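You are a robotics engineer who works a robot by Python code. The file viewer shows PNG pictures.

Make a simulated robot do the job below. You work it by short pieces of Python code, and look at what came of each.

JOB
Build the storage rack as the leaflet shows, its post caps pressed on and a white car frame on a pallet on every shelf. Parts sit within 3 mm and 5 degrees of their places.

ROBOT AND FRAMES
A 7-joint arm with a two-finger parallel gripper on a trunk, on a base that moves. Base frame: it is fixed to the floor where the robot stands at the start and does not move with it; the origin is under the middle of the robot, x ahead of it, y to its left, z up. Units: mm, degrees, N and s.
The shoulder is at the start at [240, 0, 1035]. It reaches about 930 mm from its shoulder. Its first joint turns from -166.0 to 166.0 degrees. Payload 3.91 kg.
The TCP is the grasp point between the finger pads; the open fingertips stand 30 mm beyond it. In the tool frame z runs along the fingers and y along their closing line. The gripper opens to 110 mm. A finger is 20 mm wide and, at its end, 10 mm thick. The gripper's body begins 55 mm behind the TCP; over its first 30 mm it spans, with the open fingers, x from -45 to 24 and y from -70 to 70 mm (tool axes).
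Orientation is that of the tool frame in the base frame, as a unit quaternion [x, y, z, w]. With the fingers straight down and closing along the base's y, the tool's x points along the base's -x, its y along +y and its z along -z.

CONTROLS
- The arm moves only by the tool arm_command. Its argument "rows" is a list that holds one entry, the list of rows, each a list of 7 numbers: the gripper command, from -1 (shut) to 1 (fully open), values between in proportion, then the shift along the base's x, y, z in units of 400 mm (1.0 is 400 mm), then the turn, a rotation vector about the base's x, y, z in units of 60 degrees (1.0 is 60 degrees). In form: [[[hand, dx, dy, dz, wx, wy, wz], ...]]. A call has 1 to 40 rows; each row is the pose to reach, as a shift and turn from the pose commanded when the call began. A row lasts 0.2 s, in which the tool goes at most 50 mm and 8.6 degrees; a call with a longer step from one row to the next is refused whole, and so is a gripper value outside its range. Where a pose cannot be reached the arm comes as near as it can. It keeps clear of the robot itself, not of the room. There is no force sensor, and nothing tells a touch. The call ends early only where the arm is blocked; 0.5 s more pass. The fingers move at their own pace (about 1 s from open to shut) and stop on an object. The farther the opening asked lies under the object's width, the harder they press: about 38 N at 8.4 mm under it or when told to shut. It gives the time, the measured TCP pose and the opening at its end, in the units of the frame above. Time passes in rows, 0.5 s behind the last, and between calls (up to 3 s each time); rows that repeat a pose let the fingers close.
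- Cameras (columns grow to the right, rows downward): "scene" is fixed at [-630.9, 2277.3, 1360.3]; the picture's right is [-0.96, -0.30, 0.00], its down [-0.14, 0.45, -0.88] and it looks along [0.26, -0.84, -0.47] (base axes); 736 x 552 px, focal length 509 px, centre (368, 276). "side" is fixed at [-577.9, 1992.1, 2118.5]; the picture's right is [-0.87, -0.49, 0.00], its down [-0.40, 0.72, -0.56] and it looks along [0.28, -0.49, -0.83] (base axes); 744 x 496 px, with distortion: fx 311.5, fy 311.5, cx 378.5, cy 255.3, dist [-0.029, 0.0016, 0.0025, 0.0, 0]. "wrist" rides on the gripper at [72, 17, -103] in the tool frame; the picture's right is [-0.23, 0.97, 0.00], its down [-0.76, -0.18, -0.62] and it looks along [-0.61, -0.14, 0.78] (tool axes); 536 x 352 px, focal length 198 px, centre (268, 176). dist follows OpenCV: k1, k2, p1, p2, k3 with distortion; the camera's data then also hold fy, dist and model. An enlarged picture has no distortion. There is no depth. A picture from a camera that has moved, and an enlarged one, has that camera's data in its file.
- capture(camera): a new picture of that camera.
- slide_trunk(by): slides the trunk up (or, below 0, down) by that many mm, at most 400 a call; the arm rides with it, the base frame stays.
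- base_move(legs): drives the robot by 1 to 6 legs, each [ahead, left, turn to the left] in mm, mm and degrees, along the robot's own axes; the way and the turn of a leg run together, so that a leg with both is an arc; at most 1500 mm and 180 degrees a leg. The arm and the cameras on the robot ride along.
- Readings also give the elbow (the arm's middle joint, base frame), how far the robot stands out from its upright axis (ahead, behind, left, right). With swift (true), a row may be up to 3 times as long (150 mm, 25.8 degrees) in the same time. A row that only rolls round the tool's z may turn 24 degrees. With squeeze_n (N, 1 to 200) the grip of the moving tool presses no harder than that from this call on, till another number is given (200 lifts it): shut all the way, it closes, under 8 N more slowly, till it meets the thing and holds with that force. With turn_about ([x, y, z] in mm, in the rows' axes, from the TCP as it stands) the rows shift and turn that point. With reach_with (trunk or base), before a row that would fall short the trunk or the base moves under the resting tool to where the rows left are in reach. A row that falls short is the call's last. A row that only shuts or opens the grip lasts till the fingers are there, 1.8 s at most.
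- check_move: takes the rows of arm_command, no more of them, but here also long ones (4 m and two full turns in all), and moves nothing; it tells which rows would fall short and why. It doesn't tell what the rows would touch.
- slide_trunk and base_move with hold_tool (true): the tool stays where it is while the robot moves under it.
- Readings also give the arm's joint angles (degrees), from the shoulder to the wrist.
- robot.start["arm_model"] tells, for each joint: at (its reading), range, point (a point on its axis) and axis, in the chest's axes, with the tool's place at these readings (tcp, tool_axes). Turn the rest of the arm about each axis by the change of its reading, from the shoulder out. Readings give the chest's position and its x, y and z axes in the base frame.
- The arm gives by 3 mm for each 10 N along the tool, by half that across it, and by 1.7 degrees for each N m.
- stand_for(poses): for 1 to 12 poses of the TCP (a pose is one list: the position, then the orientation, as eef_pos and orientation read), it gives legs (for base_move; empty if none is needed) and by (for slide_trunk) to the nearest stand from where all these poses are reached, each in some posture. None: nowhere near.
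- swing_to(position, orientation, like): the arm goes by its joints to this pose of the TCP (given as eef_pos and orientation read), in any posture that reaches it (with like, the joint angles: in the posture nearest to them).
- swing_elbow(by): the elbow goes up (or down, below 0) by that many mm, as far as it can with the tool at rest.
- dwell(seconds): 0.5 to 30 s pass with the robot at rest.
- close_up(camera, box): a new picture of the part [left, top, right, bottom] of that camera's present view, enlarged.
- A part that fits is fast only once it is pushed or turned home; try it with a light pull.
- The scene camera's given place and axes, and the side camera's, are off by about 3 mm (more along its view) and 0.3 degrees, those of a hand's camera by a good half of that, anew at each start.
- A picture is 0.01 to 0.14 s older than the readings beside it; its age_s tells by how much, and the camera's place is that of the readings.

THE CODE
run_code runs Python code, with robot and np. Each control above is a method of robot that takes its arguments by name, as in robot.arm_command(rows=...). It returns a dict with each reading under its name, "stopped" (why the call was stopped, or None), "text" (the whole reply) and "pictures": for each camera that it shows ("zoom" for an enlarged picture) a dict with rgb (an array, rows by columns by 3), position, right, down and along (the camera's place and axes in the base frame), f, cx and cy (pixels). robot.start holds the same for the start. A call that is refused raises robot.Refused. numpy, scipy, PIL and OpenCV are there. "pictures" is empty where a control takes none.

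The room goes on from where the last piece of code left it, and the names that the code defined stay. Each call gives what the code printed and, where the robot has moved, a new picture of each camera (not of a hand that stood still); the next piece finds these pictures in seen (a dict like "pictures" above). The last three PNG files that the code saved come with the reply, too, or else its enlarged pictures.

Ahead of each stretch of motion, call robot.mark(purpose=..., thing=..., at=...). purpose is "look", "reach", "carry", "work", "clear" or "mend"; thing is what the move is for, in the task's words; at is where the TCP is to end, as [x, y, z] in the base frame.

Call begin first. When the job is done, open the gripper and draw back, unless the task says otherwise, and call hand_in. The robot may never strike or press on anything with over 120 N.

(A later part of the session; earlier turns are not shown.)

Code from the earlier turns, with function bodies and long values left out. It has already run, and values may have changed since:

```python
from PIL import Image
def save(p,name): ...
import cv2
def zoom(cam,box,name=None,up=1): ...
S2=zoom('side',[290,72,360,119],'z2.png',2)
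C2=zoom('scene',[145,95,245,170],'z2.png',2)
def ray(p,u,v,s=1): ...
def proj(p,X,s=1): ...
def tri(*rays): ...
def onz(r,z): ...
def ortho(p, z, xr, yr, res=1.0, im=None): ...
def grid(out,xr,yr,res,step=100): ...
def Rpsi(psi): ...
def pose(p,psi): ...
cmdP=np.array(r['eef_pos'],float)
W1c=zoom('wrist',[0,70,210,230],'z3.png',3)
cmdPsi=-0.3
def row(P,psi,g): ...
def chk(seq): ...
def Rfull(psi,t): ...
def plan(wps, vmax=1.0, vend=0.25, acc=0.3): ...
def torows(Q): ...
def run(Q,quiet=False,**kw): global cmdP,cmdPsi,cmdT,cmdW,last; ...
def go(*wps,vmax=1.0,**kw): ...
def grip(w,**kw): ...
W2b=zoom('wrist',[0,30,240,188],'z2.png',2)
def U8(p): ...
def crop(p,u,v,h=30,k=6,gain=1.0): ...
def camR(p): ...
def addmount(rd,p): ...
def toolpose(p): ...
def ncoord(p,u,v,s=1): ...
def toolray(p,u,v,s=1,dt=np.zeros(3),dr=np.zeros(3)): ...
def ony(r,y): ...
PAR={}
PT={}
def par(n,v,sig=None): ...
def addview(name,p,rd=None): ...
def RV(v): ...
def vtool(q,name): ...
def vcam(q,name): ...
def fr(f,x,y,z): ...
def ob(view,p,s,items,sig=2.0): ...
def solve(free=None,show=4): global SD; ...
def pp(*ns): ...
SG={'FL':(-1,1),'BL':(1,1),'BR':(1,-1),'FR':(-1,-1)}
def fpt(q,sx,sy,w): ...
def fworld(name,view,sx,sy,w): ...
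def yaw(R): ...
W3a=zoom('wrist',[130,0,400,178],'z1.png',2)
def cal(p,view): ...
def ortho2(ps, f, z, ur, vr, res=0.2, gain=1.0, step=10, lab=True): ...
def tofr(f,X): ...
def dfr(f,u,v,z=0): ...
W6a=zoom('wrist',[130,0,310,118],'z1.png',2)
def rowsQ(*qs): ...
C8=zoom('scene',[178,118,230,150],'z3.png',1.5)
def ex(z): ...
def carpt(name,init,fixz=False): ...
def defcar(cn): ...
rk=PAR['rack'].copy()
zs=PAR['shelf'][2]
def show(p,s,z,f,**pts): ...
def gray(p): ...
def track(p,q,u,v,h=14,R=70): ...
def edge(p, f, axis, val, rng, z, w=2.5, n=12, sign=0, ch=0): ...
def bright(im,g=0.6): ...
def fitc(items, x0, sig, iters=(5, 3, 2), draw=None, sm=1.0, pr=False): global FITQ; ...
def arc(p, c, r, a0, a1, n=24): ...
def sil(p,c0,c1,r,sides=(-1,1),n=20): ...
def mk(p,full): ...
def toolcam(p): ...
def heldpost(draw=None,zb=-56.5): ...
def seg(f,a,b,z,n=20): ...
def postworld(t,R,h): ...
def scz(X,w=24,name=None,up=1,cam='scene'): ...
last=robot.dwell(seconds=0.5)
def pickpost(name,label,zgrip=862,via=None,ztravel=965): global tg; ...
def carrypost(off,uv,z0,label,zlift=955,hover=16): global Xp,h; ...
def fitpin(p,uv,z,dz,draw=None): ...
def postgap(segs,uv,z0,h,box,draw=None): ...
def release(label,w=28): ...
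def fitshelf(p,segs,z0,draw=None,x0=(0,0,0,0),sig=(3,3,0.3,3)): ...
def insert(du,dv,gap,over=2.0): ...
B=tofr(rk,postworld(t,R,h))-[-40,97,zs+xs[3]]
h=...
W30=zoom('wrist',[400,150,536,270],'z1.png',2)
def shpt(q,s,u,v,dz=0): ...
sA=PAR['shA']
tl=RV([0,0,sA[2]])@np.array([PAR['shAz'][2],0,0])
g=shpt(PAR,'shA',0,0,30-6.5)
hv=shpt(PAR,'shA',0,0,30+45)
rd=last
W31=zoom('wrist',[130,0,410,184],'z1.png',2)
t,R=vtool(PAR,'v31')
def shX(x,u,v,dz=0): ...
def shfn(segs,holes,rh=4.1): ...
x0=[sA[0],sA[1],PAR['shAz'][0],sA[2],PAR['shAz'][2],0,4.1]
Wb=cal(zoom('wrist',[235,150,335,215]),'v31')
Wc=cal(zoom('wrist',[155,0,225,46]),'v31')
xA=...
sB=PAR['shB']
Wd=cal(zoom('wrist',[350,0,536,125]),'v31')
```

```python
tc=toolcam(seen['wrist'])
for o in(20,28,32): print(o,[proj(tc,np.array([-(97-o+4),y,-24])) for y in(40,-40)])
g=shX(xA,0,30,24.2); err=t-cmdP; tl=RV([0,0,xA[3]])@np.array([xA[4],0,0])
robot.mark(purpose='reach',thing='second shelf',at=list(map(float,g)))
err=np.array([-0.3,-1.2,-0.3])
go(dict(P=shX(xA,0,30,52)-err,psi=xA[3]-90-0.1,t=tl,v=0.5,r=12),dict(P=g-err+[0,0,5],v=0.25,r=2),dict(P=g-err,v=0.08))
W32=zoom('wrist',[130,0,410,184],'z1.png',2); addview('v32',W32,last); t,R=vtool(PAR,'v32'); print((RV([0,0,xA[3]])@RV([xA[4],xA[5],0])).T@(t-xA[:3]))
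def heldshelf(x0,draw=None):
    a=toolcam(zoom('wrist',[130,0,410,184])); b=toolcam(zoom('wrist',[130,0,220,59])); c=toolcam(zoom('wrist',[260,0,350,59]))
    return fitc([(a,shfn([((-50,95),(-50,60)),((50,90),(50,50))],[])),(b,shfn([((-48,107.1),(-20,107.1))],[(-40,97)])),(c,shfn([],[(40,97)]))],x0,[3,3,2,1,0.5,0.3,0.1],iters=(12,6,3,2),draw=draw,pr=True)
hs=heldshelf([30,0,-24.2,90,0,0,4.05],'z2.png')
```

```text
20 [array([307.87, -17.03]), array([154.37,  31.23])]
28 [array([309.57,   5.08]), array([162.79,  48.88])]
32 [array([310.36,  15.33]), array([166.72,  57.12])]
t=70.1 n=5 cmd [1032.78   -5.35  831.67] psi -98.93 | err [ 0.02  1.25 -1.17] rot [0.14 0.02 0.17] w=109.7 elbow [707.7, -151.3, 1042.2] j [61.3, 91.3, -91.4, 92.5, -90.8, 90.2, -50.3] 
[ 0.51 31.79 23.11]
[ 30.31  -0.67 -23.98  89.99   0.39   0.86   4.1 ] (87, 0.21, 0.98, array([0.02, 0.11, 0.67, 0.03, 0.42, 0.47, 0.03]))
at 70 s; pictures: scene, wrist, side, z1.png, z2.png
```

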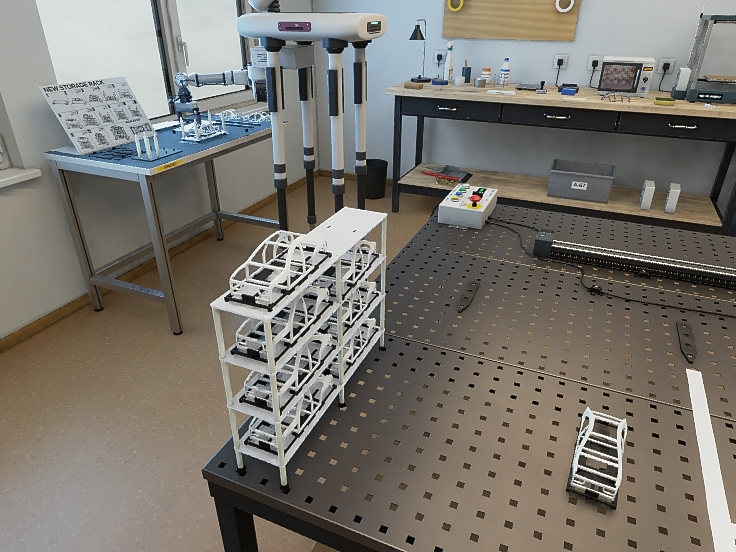

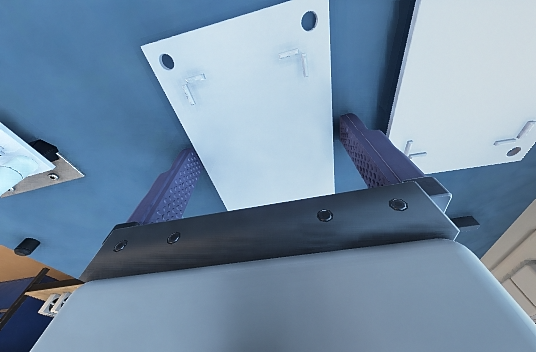

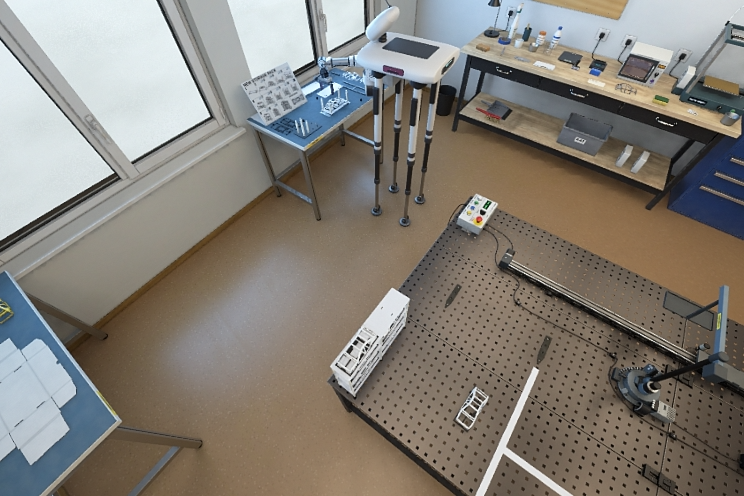

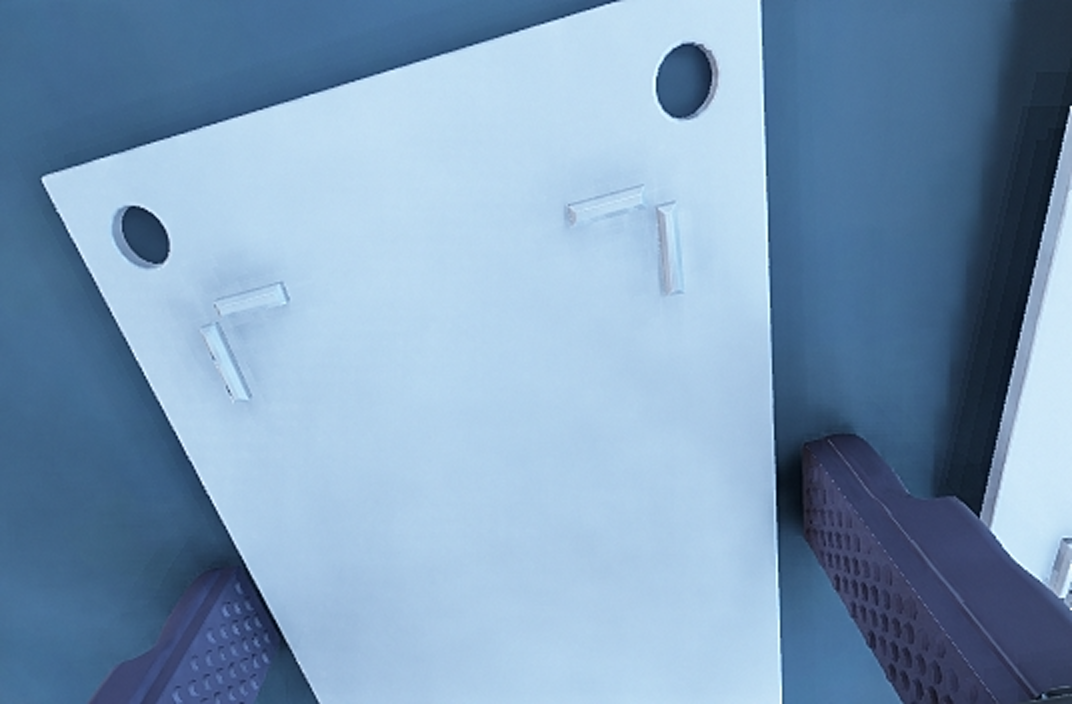

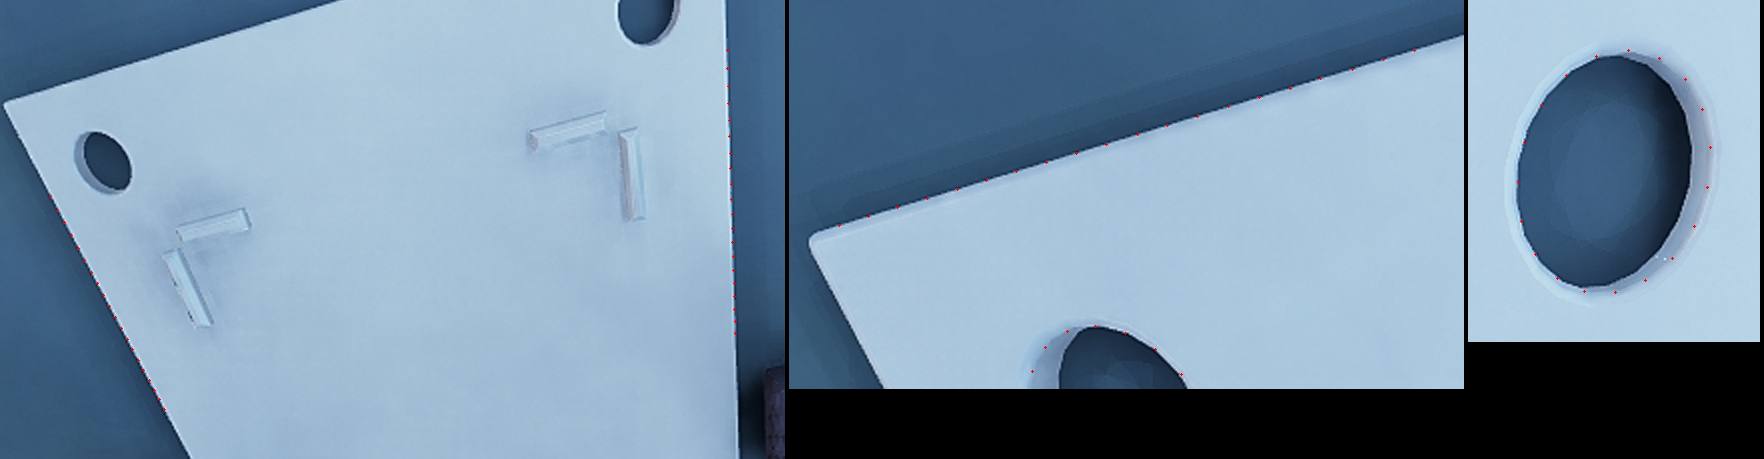

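```python
def heldshelf(x0,draw=None):
    a=toolcam(zoom('wrist',[130,0,410,184])); b=toolcam(zoom('wrist',[130,28,220,87])); c=toolcam(zoom('wrist',[260,0,350,59]))
    return fitc([(a,shfn([((-50,100),(-50,45)),((50,100),(50,-10)),((-45,107.1),(25,107.1))],[])),(b,shfn([],[(-40,97)])),(c,shfn([],[(40,97)]))],x0,[3,3,2,1,1,0.1,0.05],iters=(8,5,3,2),draw=draw,pr=True)
grip(0,squeeze_n=32)
assert 96<last['gripper_width']<101
hs=heldshelf([30.3,0,-24,90,0,0,4.05])
z2=zs+78+4; err=np.array([-0.3,-0.8,-1.0]); hov=fr(rk,0,hs[0],zs+93.5+5+4-hs[2])-err
robot.mark(purpose='carry',thing='second shelf',at=list(map(float,fr(rk,0,hs[0],z2-hs[2]))))
go(dict(P=cmdP+[0,0,20],v=0.3,r=5),dict(P=np.r_[cmdP[:2]+[-5,5],975],t=[0,0,0],r=40,v=0.8),dict(P=np.r_[hov[:2],975],psi=rk[2]-90,r=25,v=0.8),dict(P=hov+[0,0,5],v=0.35,r=2),dict(P=hov,v=0.06))
hs=heldshelf(hs); Wl=zoom('wrist',[140,42,194,78]); Wr=zoom('wrist',[282,2,336,38]); addview('v33',Wl,last); t,R=vtool(PAR,'v33'); print(tofr(rk,t))
Image.fromarray(np.hstack([U8(Wl),U8(Wr)])).save('z1.png')
Z33=scz(fr(rk,0,0,900),54,'z2.png',1.6)
```

```text
t=71.5 n=1 cmd [1032.78   -5.35  831.67] psi -98.93 | err [ 0.02  1.25 -0.97] rot [ 0.12 -0.14  0.17] w=99.1 elbow [706.9, -151.2, 1044.7] j [61.3, 91.4, -91.4, 92.5, -90.8, 90.2, -50.3] 
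[ 30.43   0.03 -23.46  89.89   0.21   0.     4.04] (98, 0.36, 0.93, array([0.03, 0.08, 0.45, 0.04, 0.28, 0.1 , 0.02]))
t=74.8 n=15 cmd [848.37 184.22 942.27] psi -96.40 | err [-1.47  0.28  0.23] rot [-0.09 -0.08 -0.08] w=99.1 elbow [697.7, -144.7, 1120.4] j [62.0, 102.6, -75.6, 131.1, -71.2, 92.2, -12.6] 
[ 30.42   0.04 -23.27  89.92   0.01   0.03   4.  ] (97, 0.22, 0.92, array([0.03, 0.08, 0.43, 0.04, 0.27, 0.12, 0.02]))
[ -0.03  31.21 942.27]
at 75 s; pictures: scene, wrist, side, z1.png, z2.png
```

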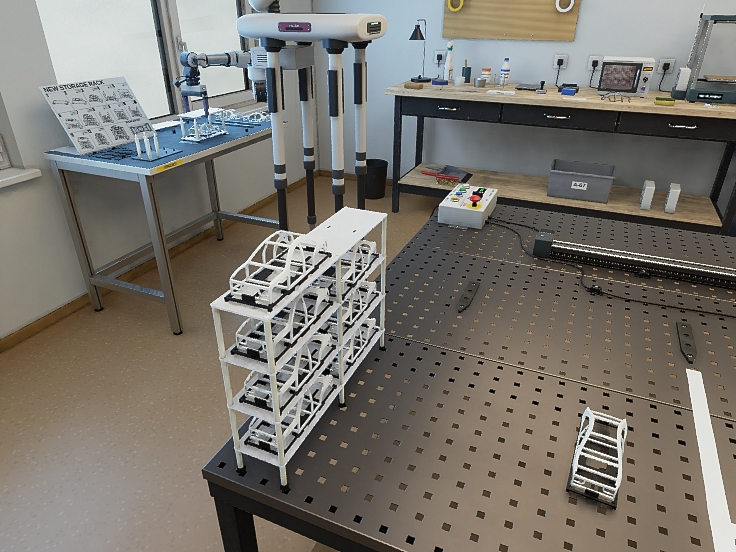

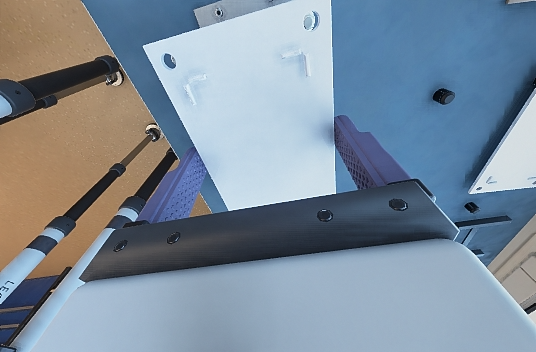

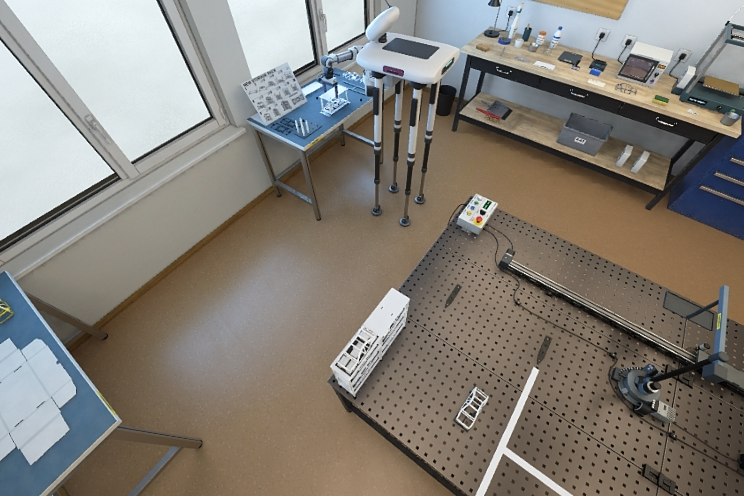

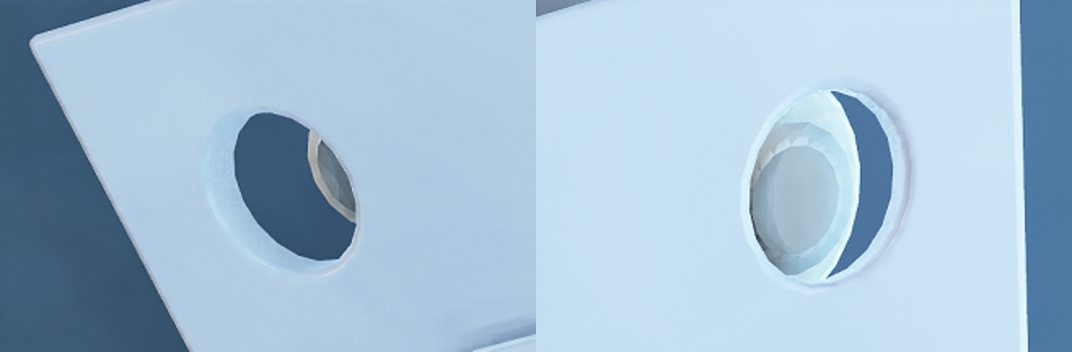

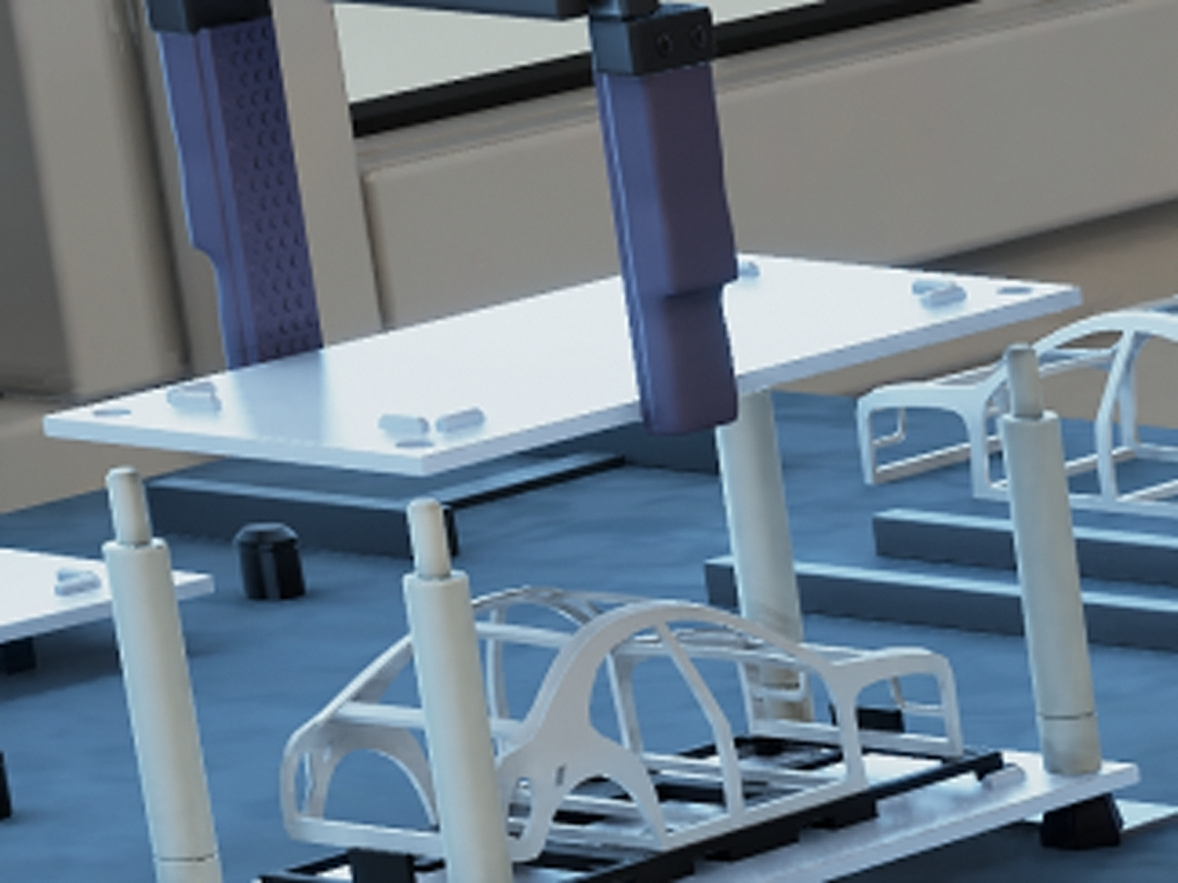

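```python
FU=np.diag([-1.,1,-1])
def holeW(u,v,hs,t,R): return t+R@FU@shX(hs,u,v)
for n,(u,v),hp,pp2 in[('BL',(40,97),(112,412),(122,471)),('FL',(-40,97),(413,443),(424,502)),('FR',(-40,-97),(1014,290),(1019,347))]:
    Hw=holeW(u,v,hs,t,R); J=np.stack([proj(Z33,Hw+d,1.6)-proj(Z33,Hw,1.6) for d in(dfr(rk,1,0),dfr(rk,0,1),[0,0,1])],1)
    dd=np.array(pp2)-hp; dz=dd[1]/J[1,2]; print(n,tofr(rk,Hw),proj(Z33,Hw,1.6),'dz',round(dz,2),'horizontal px left over',round(dd[0]-J[0,2]*dz,2),J[0])
HB=holeW(40,97,hs,t,R); HF=holeW(-40,97,hs,t,R)
for dz in(10.5,11.5): print(dz,'pin BL - hole',tofr(rk,onz(ray(cal(Wr,'v33'),267,199),HB[2]-dz))-tofr(rk,HB))
pl=cal(Wl,'v33'); im=U8(Wl).copy()
for r_,dz in((2.54,11.5),(3.5,13.5),(6.5,26.5)):
    for u,v in proj(pl,arc(pl,HF-[0,0,dz],r_,-180,180,60)): cv2.circle(im,(int(u),int(v)),1,(255,0,0),-1)
pr_=cal(Wr,'v33'); im2=U8(Wr).copy()
for r_,dz in((2.54,11.5),(6.5,26.5)):
    for u,v in proj(pr_,arc(pr_,HB-[0,0,dz],r_,-180,180,60)): cv2.circle(im2,(int(u),int(v)),1,(255,0,0),-1)
Image.fromarray(cv2.resize(np.hstack([im[60:320,180:440],im2[60:320,150:410]]),None,fx=2,fy=2,interpolation=cv2.INTER_CUBIC)).save('z1.png')
```

```text
BL [ 40.23  97.69 919.03] [109.72 413.17] dz -11.93 horizontal px left over 0.29 [-3.76 -3.36 -0.81]
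FL [-39.77  97.84 918.89] [414.01 444.49] dz -11.8 horizontal px left over 2.01 [-3.86 -3.29 -0.76]
FR [-40.13 -96.16 919.01] [1012.41  290.96] dz -12.11 horizontal px left over -2.24 [-3.69 -2.88 -0.6 ]
10.5 pin BL - hole [  0.4   -0.63 -10.5 ]
11.5 pin BL - hole [  0.55  -0.68 -11.5 ]
at 75 s; pictures: z1.png
```

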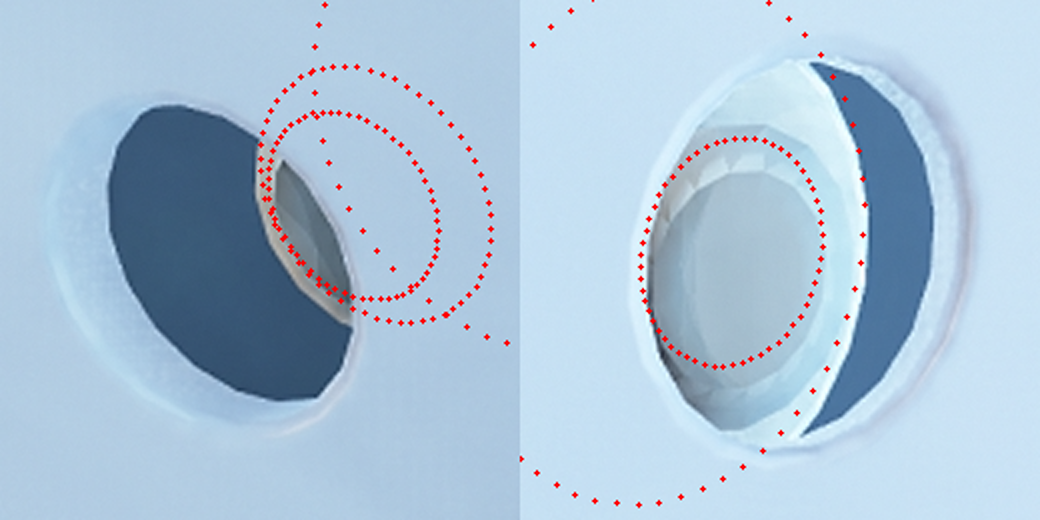

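```python
P0=cmdP+dfr(rk,0.45,-0.6)
go(dict(P=P0+[0,0,-3],psi=cmdPsi+0.15,v=0.1,r=1),dict(P=P0+[0,0,-13],v=0.07))
hs2=heldshelf(hs); Wl=zoom('wrist',[140,42,194,78]); Wr=zoom('wrist',[282,2,336,38])
Image.fromarray(np.hstack([U8(Wl),U8(Wr)])).save('z1.png')
Z34=scz(fr(rk,0,0,900),54,'z2.png',1.3)
```

```text
t=76.0 n=4 cmd [848.75 183.57 929.27] psi -96.25 | err [-0.15 -1.37 -1.77] rot [-0.09 -0.08 -0.23] w=99.1 elbow [700.0, -147.9, 1116.1] j [62.0, 101.7, -77.5, 131.8, -73.2, 91.2, -12.6] 
[ 30.41   0.23 -22.93  89.95  -0.9    1.1    3.66] (91, 0.3, 0.84, array([0.04, 0.15, 0.52, 0.06, 0.31, 0.55, 0.03]))
at 76 s; pictures: scene, wrist, side, z1.png, z2.png
```

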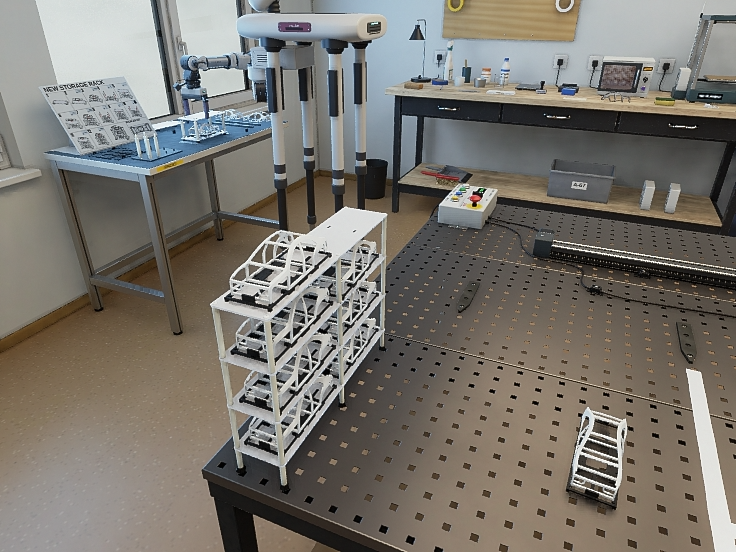

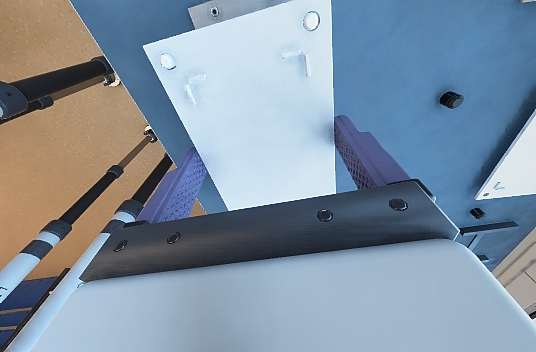

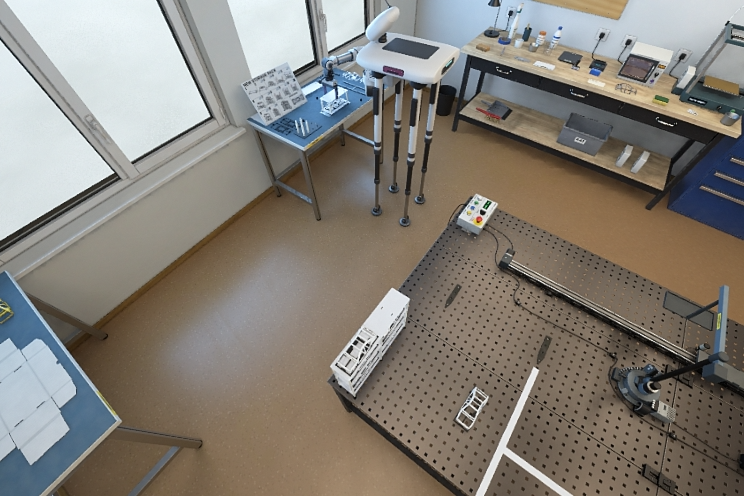

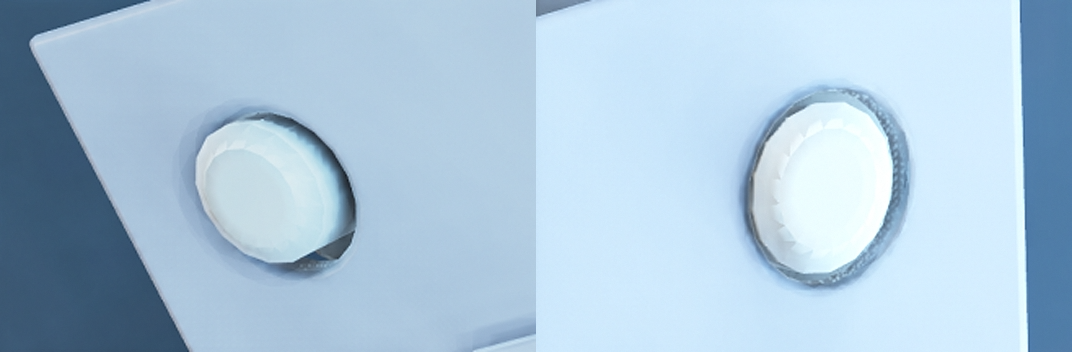

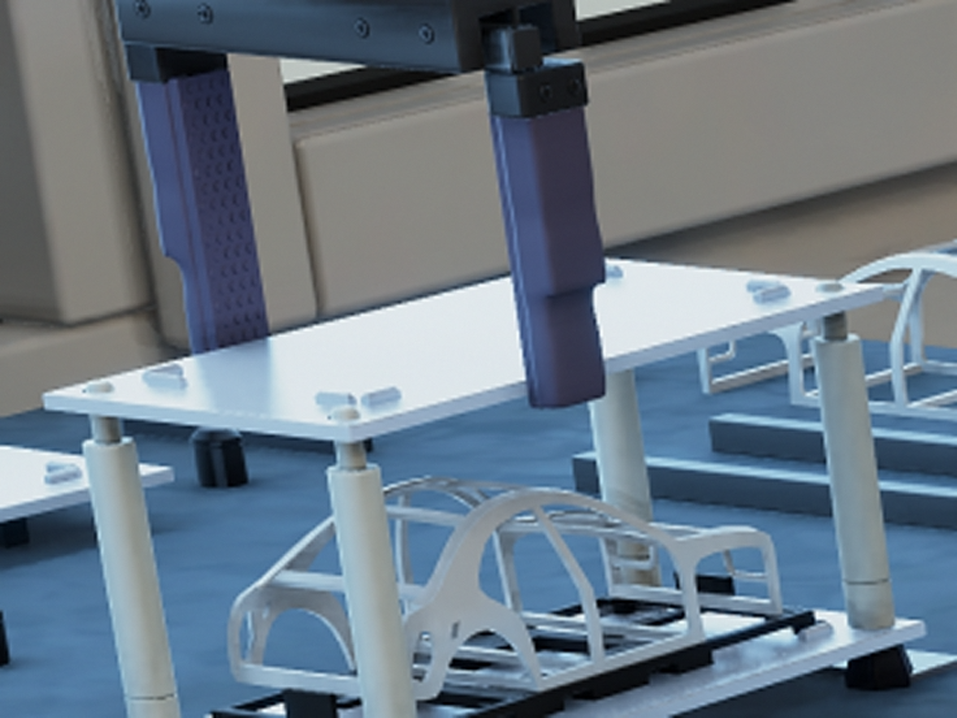

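```python
go(dict(P=cmdP+[0,0,-10.5],v=0.1))
Z35=scz(fr(rk,0,0,900),54)
release('second shelf',110)
p2=PAR['pal2']; tgt=np.r_[p2[:2],831]
robot.mark(purpose='reach',thing='second pallet',at=list(map(float,tgt)))
go(dict(P=cmdP+[0,0,45],r=18,v=0.7),dict(P=np.r_[p2[:2],965],psi=p2[2],w=75,r=50),dict(P=np.r_[p2[:2],878],v=0.6,r=2),dict(P=np.r_[p2[:2],872],v=0.08))
W36=zoom('wrist',[130,0,420,190],'z1.png',2); addview('v36',W36,last); t,R=vtool(PAR,'v36')
Z36=scz(fr(rk,0,0,870),60,'z2.png',1.4)
def palfit(p,x0,segs,draw=None):
    return fitc([(p,lambda x:[seg(x[:3],a,b,x[3]) for a,b in segs])],x0,[3,3,2,0.7],iters=(8,5,3,2),draw=draw,pr=True)
xq=palfit(cal(W36,'v36'),[p2[0],p2[1],p2[2],805.6],[((-78,-32.9),(75,-32.9)),((-72,32.9),(75,32.9)),((-82.9,-30),(-82.9,-12)),((-82.9,12),(-82.9,20))],'z3.png')
```

```text
t=76.8 n=3 cmd [848.75 183.57 918.77] psi -96.25 | err [-1.05 -0.77  1.03] rot [-0.09 -0.08 -0.23] w=99.2 elbow [700.8, -144.2, 1110.1] j [62.0, 101.2, -78.8, 132.1, -74.2, 90.6, -12.5] 
t=77.4 n=1 cmd [848.75 183.57 918.77] psi -96.25 | err [-0.65 -0.57 -0.87] rot [-0.09 -0.08 -0.07] w=110.0 elbow [699.5, -144.3, 1109.6] j [62.0, 101.1, -79.1, 132.2, -74.5, 90.5, -12.5] 
t=81.3 n=17 cmd [1006.93  494.45  872.  ] psi -6.05 | err [-1.73 -0.45  0.4 ] rot [-0.12 -0.11 -0.03] w=75.2 elbow [867.2, 160.1, 1062.4] j [3.4, 94.4, -89.1, 76.3, -86.2, 91.9, -101.1] 
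[1006.93  494.67   -6.34  807.14] (69, 0.28, 0.93, array([0.1 , 0.1 , 0.11, 0.47]))
at 81 s; pictures: scene, wrist, side, z1.png, z2.png, z3.png
```

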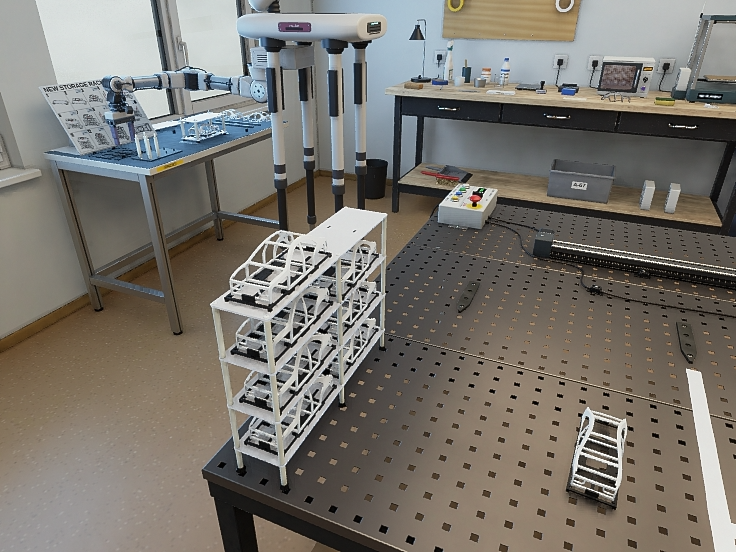

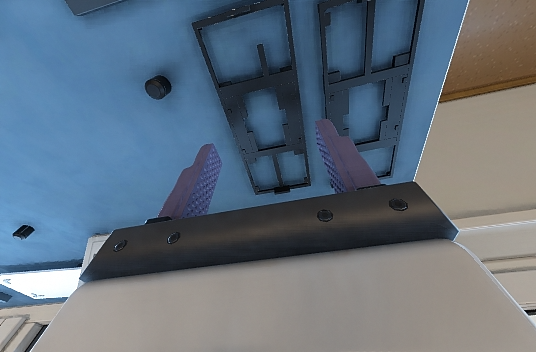

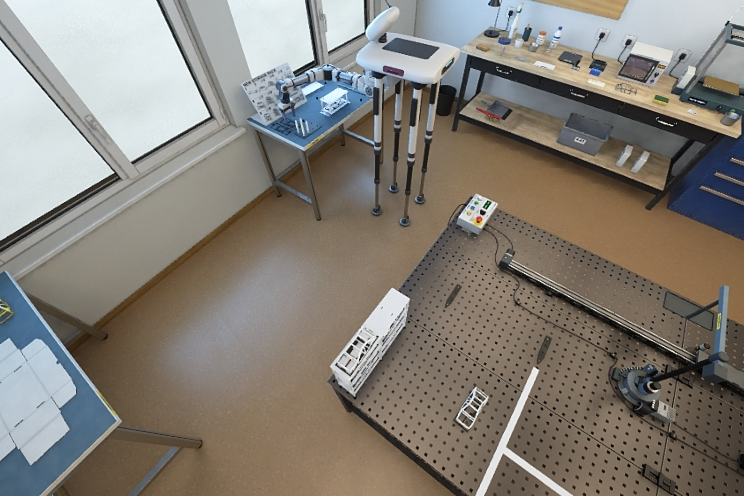

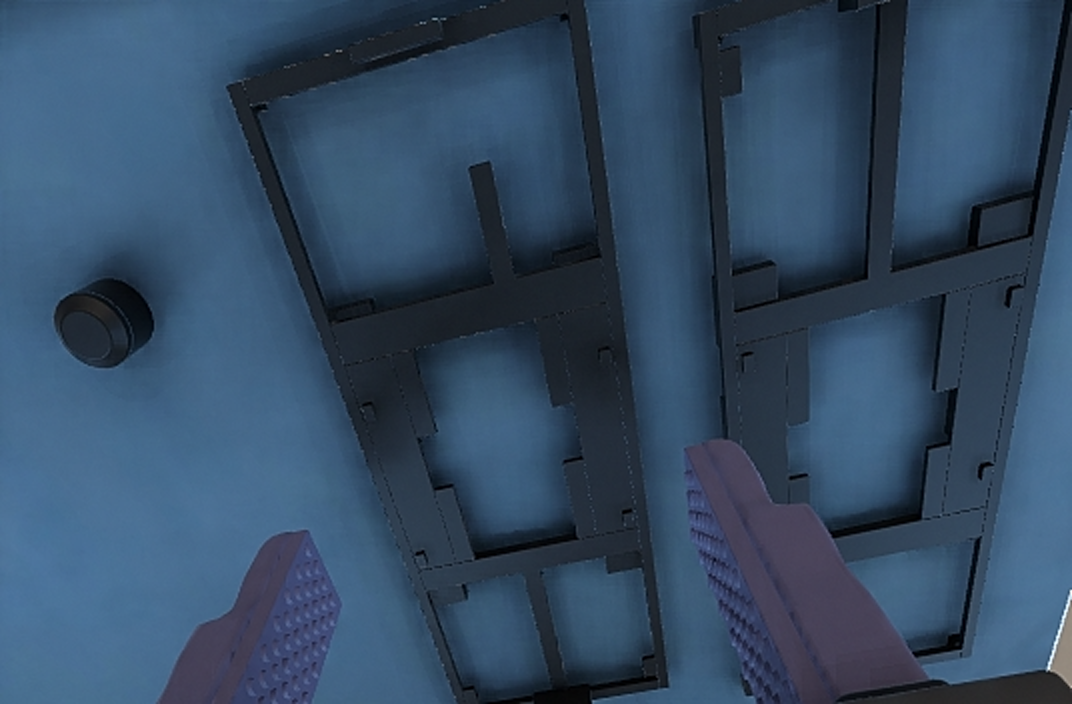

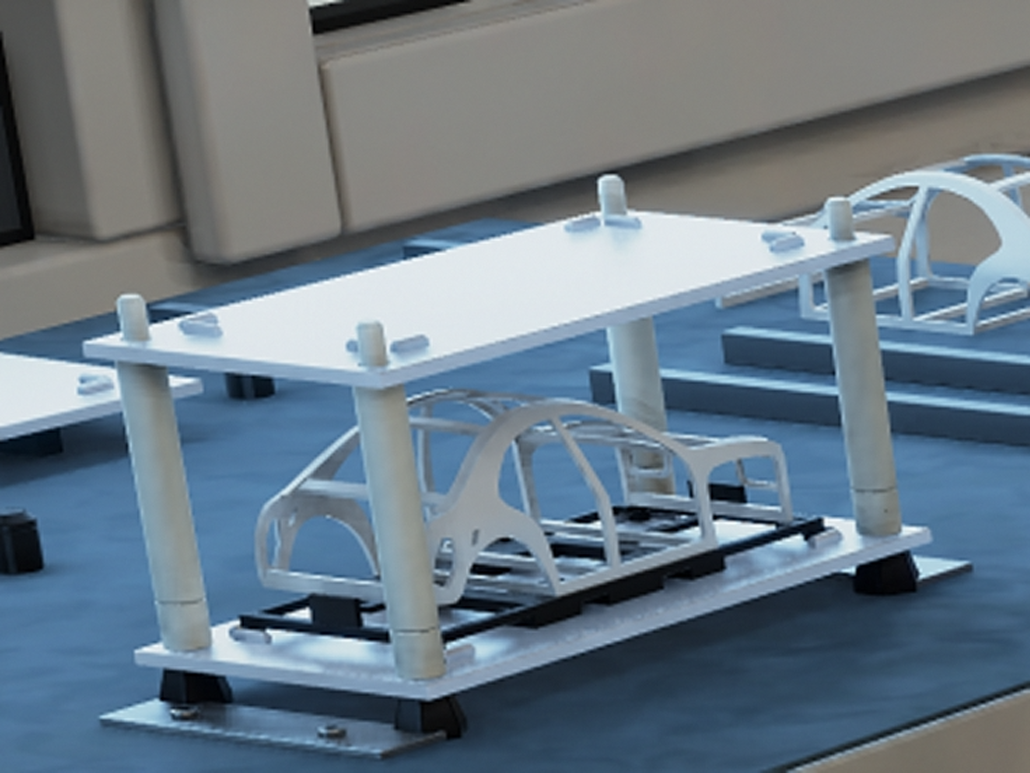

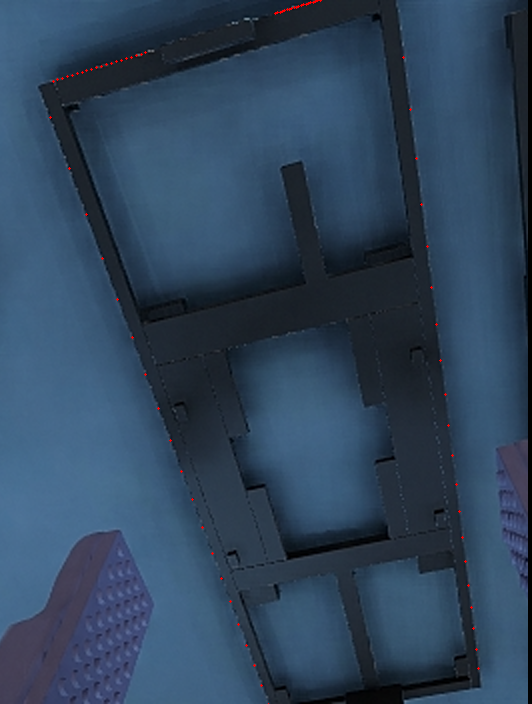

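```python
PS_NEAR=[((-78,-32.9),(-5,-32.9)),((-68,32.9),(-5,32.9)),((-82.9,-30),(-82.9,-12))]
x3=palfit(cal(W3a,'v3'),[893.3,325.2,-6.45,805.6],PS_NEAR); rel3=vtool(PAR,'v3')[0][2]-x3[3]
x2=palfit(cal(W36,'v36'),xq,PS_NEAR); print('rel3',rel3,'now',t[2]-x2[3],t[2]-xq[3])
c1=np.array([onz(ray(cal(W36,'v36'),u,v,2),xq[3]) for u,v in[(700,16),(970,655)]]); print('pal1',c1,c1.mean(0),np.linalg.norm(c1[1]-c1[0]))
CAP={'L':onz(ray(cal(W36,'v36'),85,335,2),818)}; print(CAP)
dz=(t[2]-(x2[3]+xq[3])/2)-rel3; P0=cmdP+np.r_[xq[:2]-t[:2],0]
go(dict(P=P0+[0,0,-15],psi=xq[2],v=0.4,r=8),dict(P=P0+[0,0,-dz+5],v=0.3,r=2),dict(P=P0+[0,0,-dz],v=0.08))
W37=zoom('wrist',[130,0,400,178],'z1.png',1.5); addview('v37',W37,last); t,R=vtool(PAR,'v37')
x=palfit(cal(W37,'v37'),xq,PS_NEAR); print(tofr(x,t)-[0,0,x[3]])
```

```text
[893.47 325.28  -6.32 805.83] (60, 0.18, 0.98, array([0.07, 0.16, 0.18, 0.23]))
[1006.86  494.68   -6.29  807.12] (60, 0.19, 0.95, array([0.13, 0.17, 0.2 , 0.34]))
rel3 25.828333031960597 now 65.17252262179773 65.15441666300262
pal1 [[ 939.73  554.65  807.14]
 [1109.4   605.4   807.14]] [1024.57  580.02  807.14] 177.09851161634415
{'L': array([947.4 , 424.19, 818.  ])}
t=82.6 n=4 cmd [1008.15  494.61  832.66] psi -6.34 | err [-0.05  0.29 -0.86] rot [-0.12 -0.11  0.27] w=75.2 elbow [863.9, 160.3, 1043.4] j [3.4, 91.5, -91.5, 76.3, -88.4, 88.9, -101.2] 
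[1005.38  494.93   -6.3   806.69] (55, 0.16, 1.0, array([0.08, 0.16, 0.18, 0.23]))
[ 2.86 -0.14 25.57]
at 83 s; pictures: scene, wrist, side, z1.png
```

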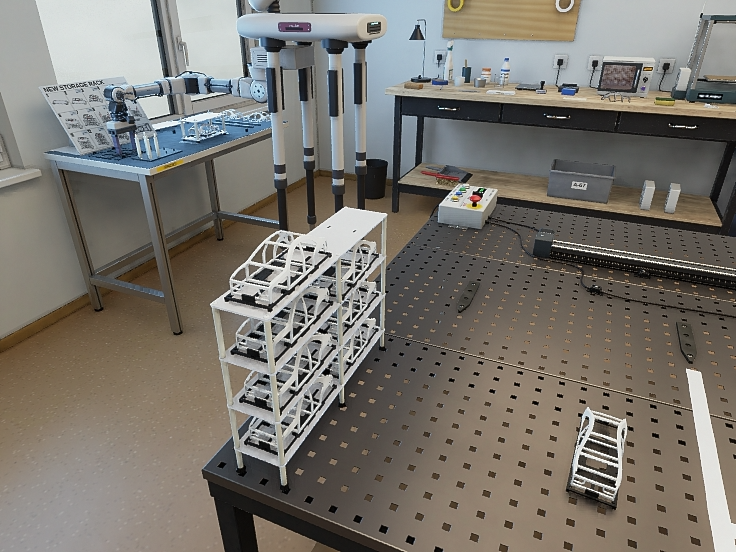

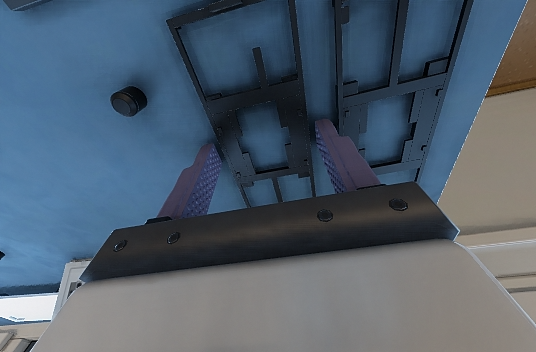

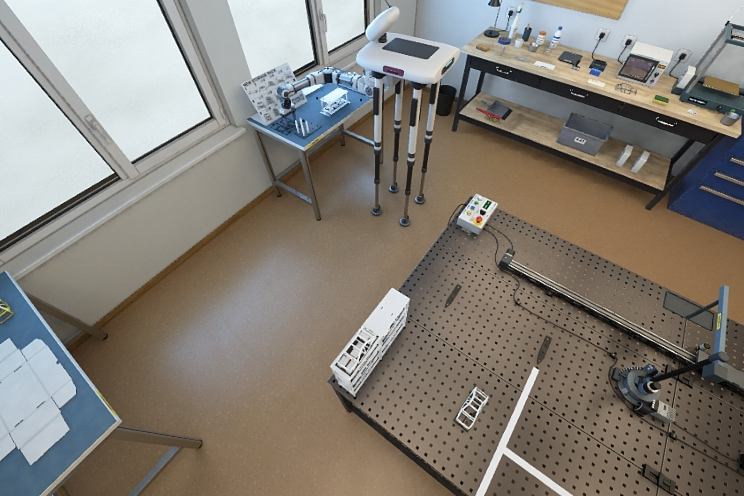

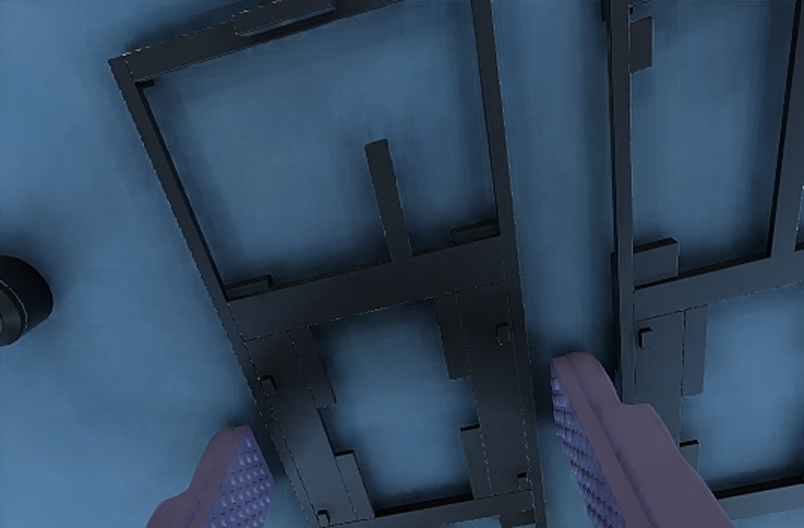

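```python
def heldpal(draw=None,x0=(0,0,0,-25.8)):
    p=toolcam(zoom('wrist',[150,0,330,140]))
    return fitc([(p,lambda x:[seg(x[:3],a,b,x[3]) for a,b in PS_NEAR])],x0,[3,1,1,0.7],iters=(6,4,2),draw=draw,pr=True)
grip(0,squeeze_n=20); assert 63<last['gripper_width']<67
hp=heldpal('z1.png')
z2=zs+81.3
robot.mark(purpose='carry',thing='second pallet',at=list(map(float,fr(rk,0,0,z2+31))))
z0=last['chest position'][2]; rr=robot.slide_trunk(by=125); print(rr['eef_pos'],rr['chest position'],rr['trunk travel left (down, up)'],rr['elbow'],rr['stopped'])
cmdP=cmdP+[0,0,125]
err=np.array([-0.5,-0.8,-0.8]); hov=fr(rk,0,hp[0],z2+5.6-hp[3]+9)-err
go(dict(P=np.r_[hov[:2]+[5,12],975],psi=rk[2]-90,r=25),dict(P=hov+[0,0,5],v=0.35,r=2),dict(P=hov,v=0.06))
hp=heldpal(None,hp); W38=zoom('wrist',[110,0,400,190],'z2.png',1.6); addview('v38',W38,last); t,R=vtool(PAR,'v38')
```

```text
t=83.7 n=1 cmd [1008.15  494.61  832.66] psi -6.34 | err [-0.15  0.29 -1.06] rot [-0.12 -0.11  0.27] w=65.5 elbow [866.8, 163.2, 1043.5] j [3.4, 91.5, -91.6, 76.3, -88.4, 88.9, -101.2] 
[ -0.57  -0.07  -0.22 -25.27] (56, 0.36, 0.89, array([0.1 , 0.14, 0.16, 0.2 ]))
[1008.5, 493.7, 957.5] [404.7, 150.1, 1157.6] [-675.0, 7.0] [866.6, 161.6, 1167.3] None
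t=89.3 n=16 cmd [845.11 153.41 937.27] psi -96.40 | err [-0.61 -1.01 -0.97] rot [0.01 0.16 0.08] w=65.5 elbow [679.9, -169.2, 1167.9] j [66.6, 91.6, -93.8, 135.0, -91.4, 86.2, -15.4] 
[ -0.63  -0.01  -0.24 -25.14] (56, 0.17, 1.0, array([0.07, 0.12, 0.14, 0.18]))
at 89 s; pictures: scene, wrist, side, z1.png, z2.png
```

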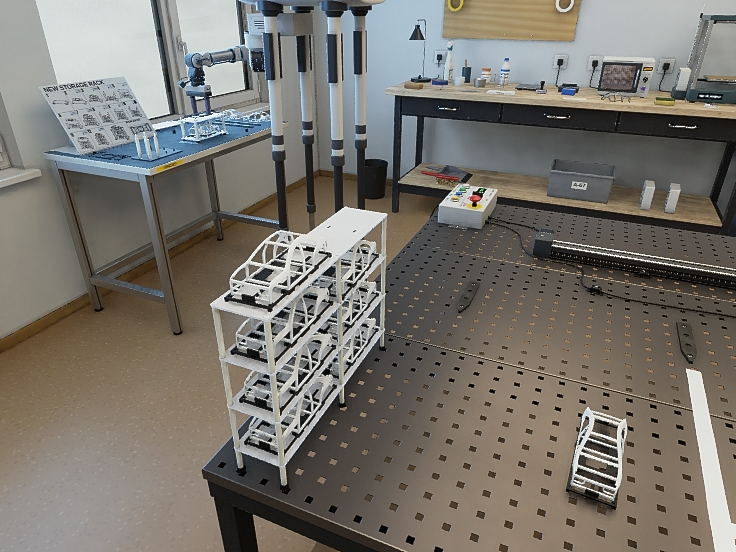

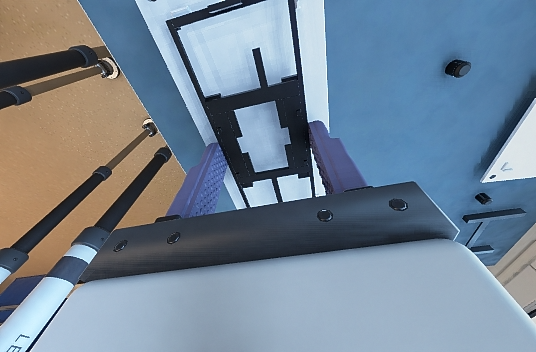

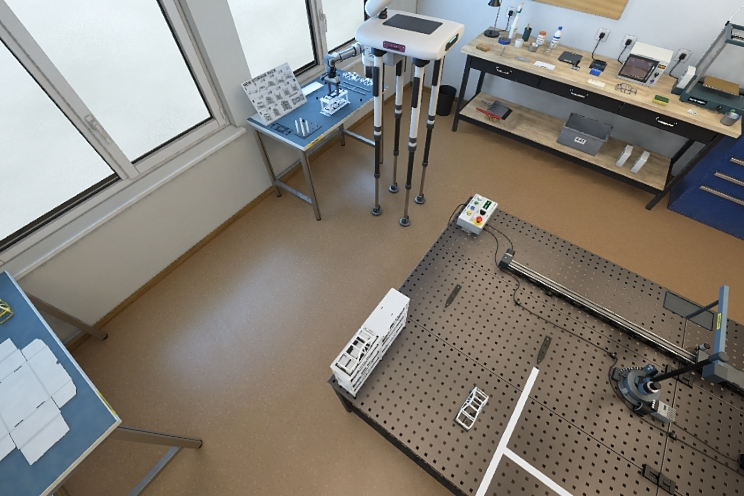

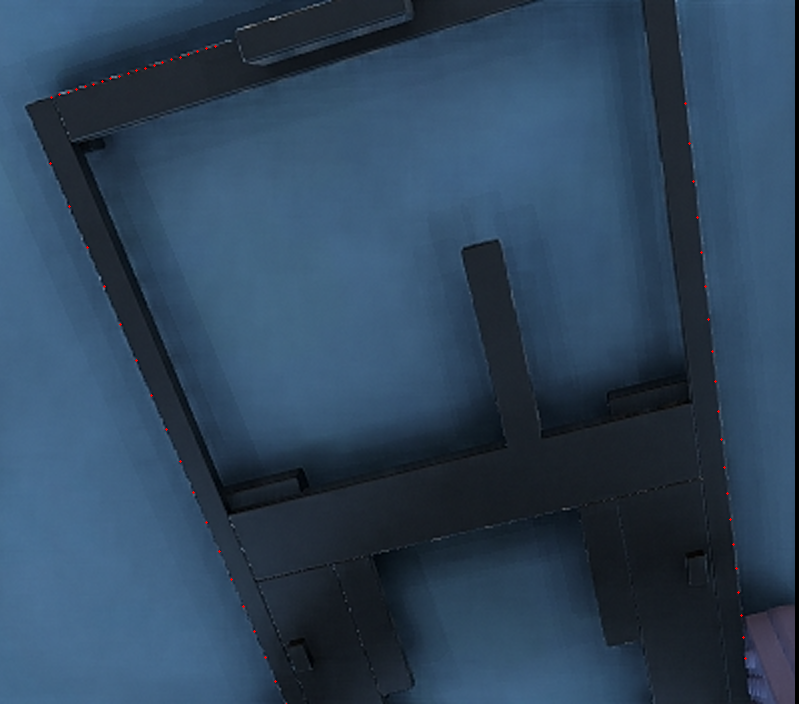

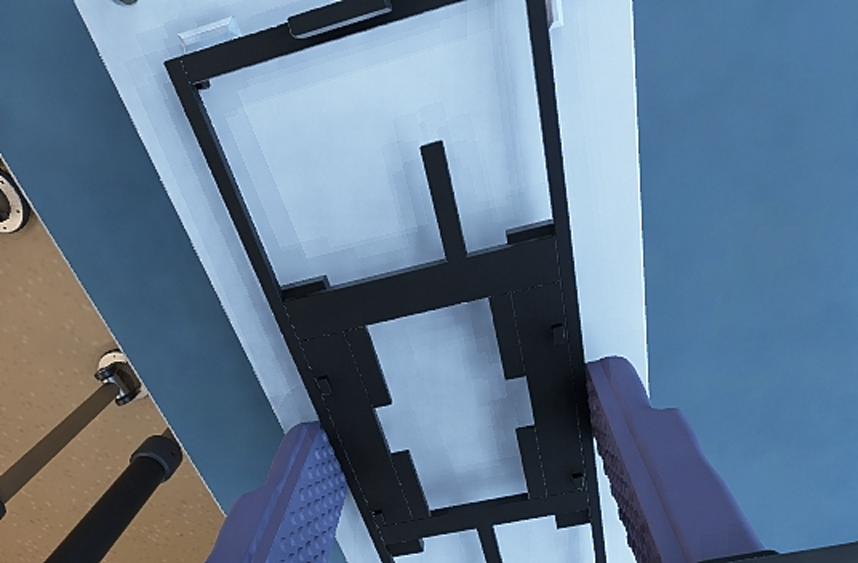

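```python
SEGMID=[((-50,92),(-50,10)),((50,70),(50,5))]
def palvs(z0,view,W,hp,t,R,name='z1.png'):
    xs=fitshelf(cal(W,view),SEGMID,z0,sig=(3,0.01,0.3,3))
    c=t+R@FU@np.array([hp[0],hp[1],hp[3]]); e=t+R@FU@fr(hp,-82.9,0,hp[3]); c=tofr(rk,c); e=tofr(rk,e)
    print('pallet centre',c-[xs[0],0,z0+xs[3]],'left end',e-[xs[0],0,z0+xs[3]],'shelf yaw',xs[2])
    Z=cal(zoom('wrist',[150,0,210,40]),view)
    Image.fromarray(np.hstack([ortho2([Z],rk,z0+xs[3]+1,(-50,-15),(70,100),0.08),ortho2([cal(W6a,'v6')],rk,zs+1,(-50,-15),(70,100),0.08),ortho2([cal(W2b,'v2')],rk,zs+1,(-50,-15),(70,100),0.08)])).save(name)
    return xs,c
xs,c=palvs(z2,'v38',W38,hp,t,R)
```

```text
[ 0.68  0.    0.03 -0.12] (40, 0.2, 1.0, array([0.14, 0.01, 0.15, 0.2 ]))
pallet centre [-0.23 -0.27 14.37] left end [ 0.01 82.63 14.42] shelf yaw 0.03377222493557614
at 89 s; pictures: z1.png
```

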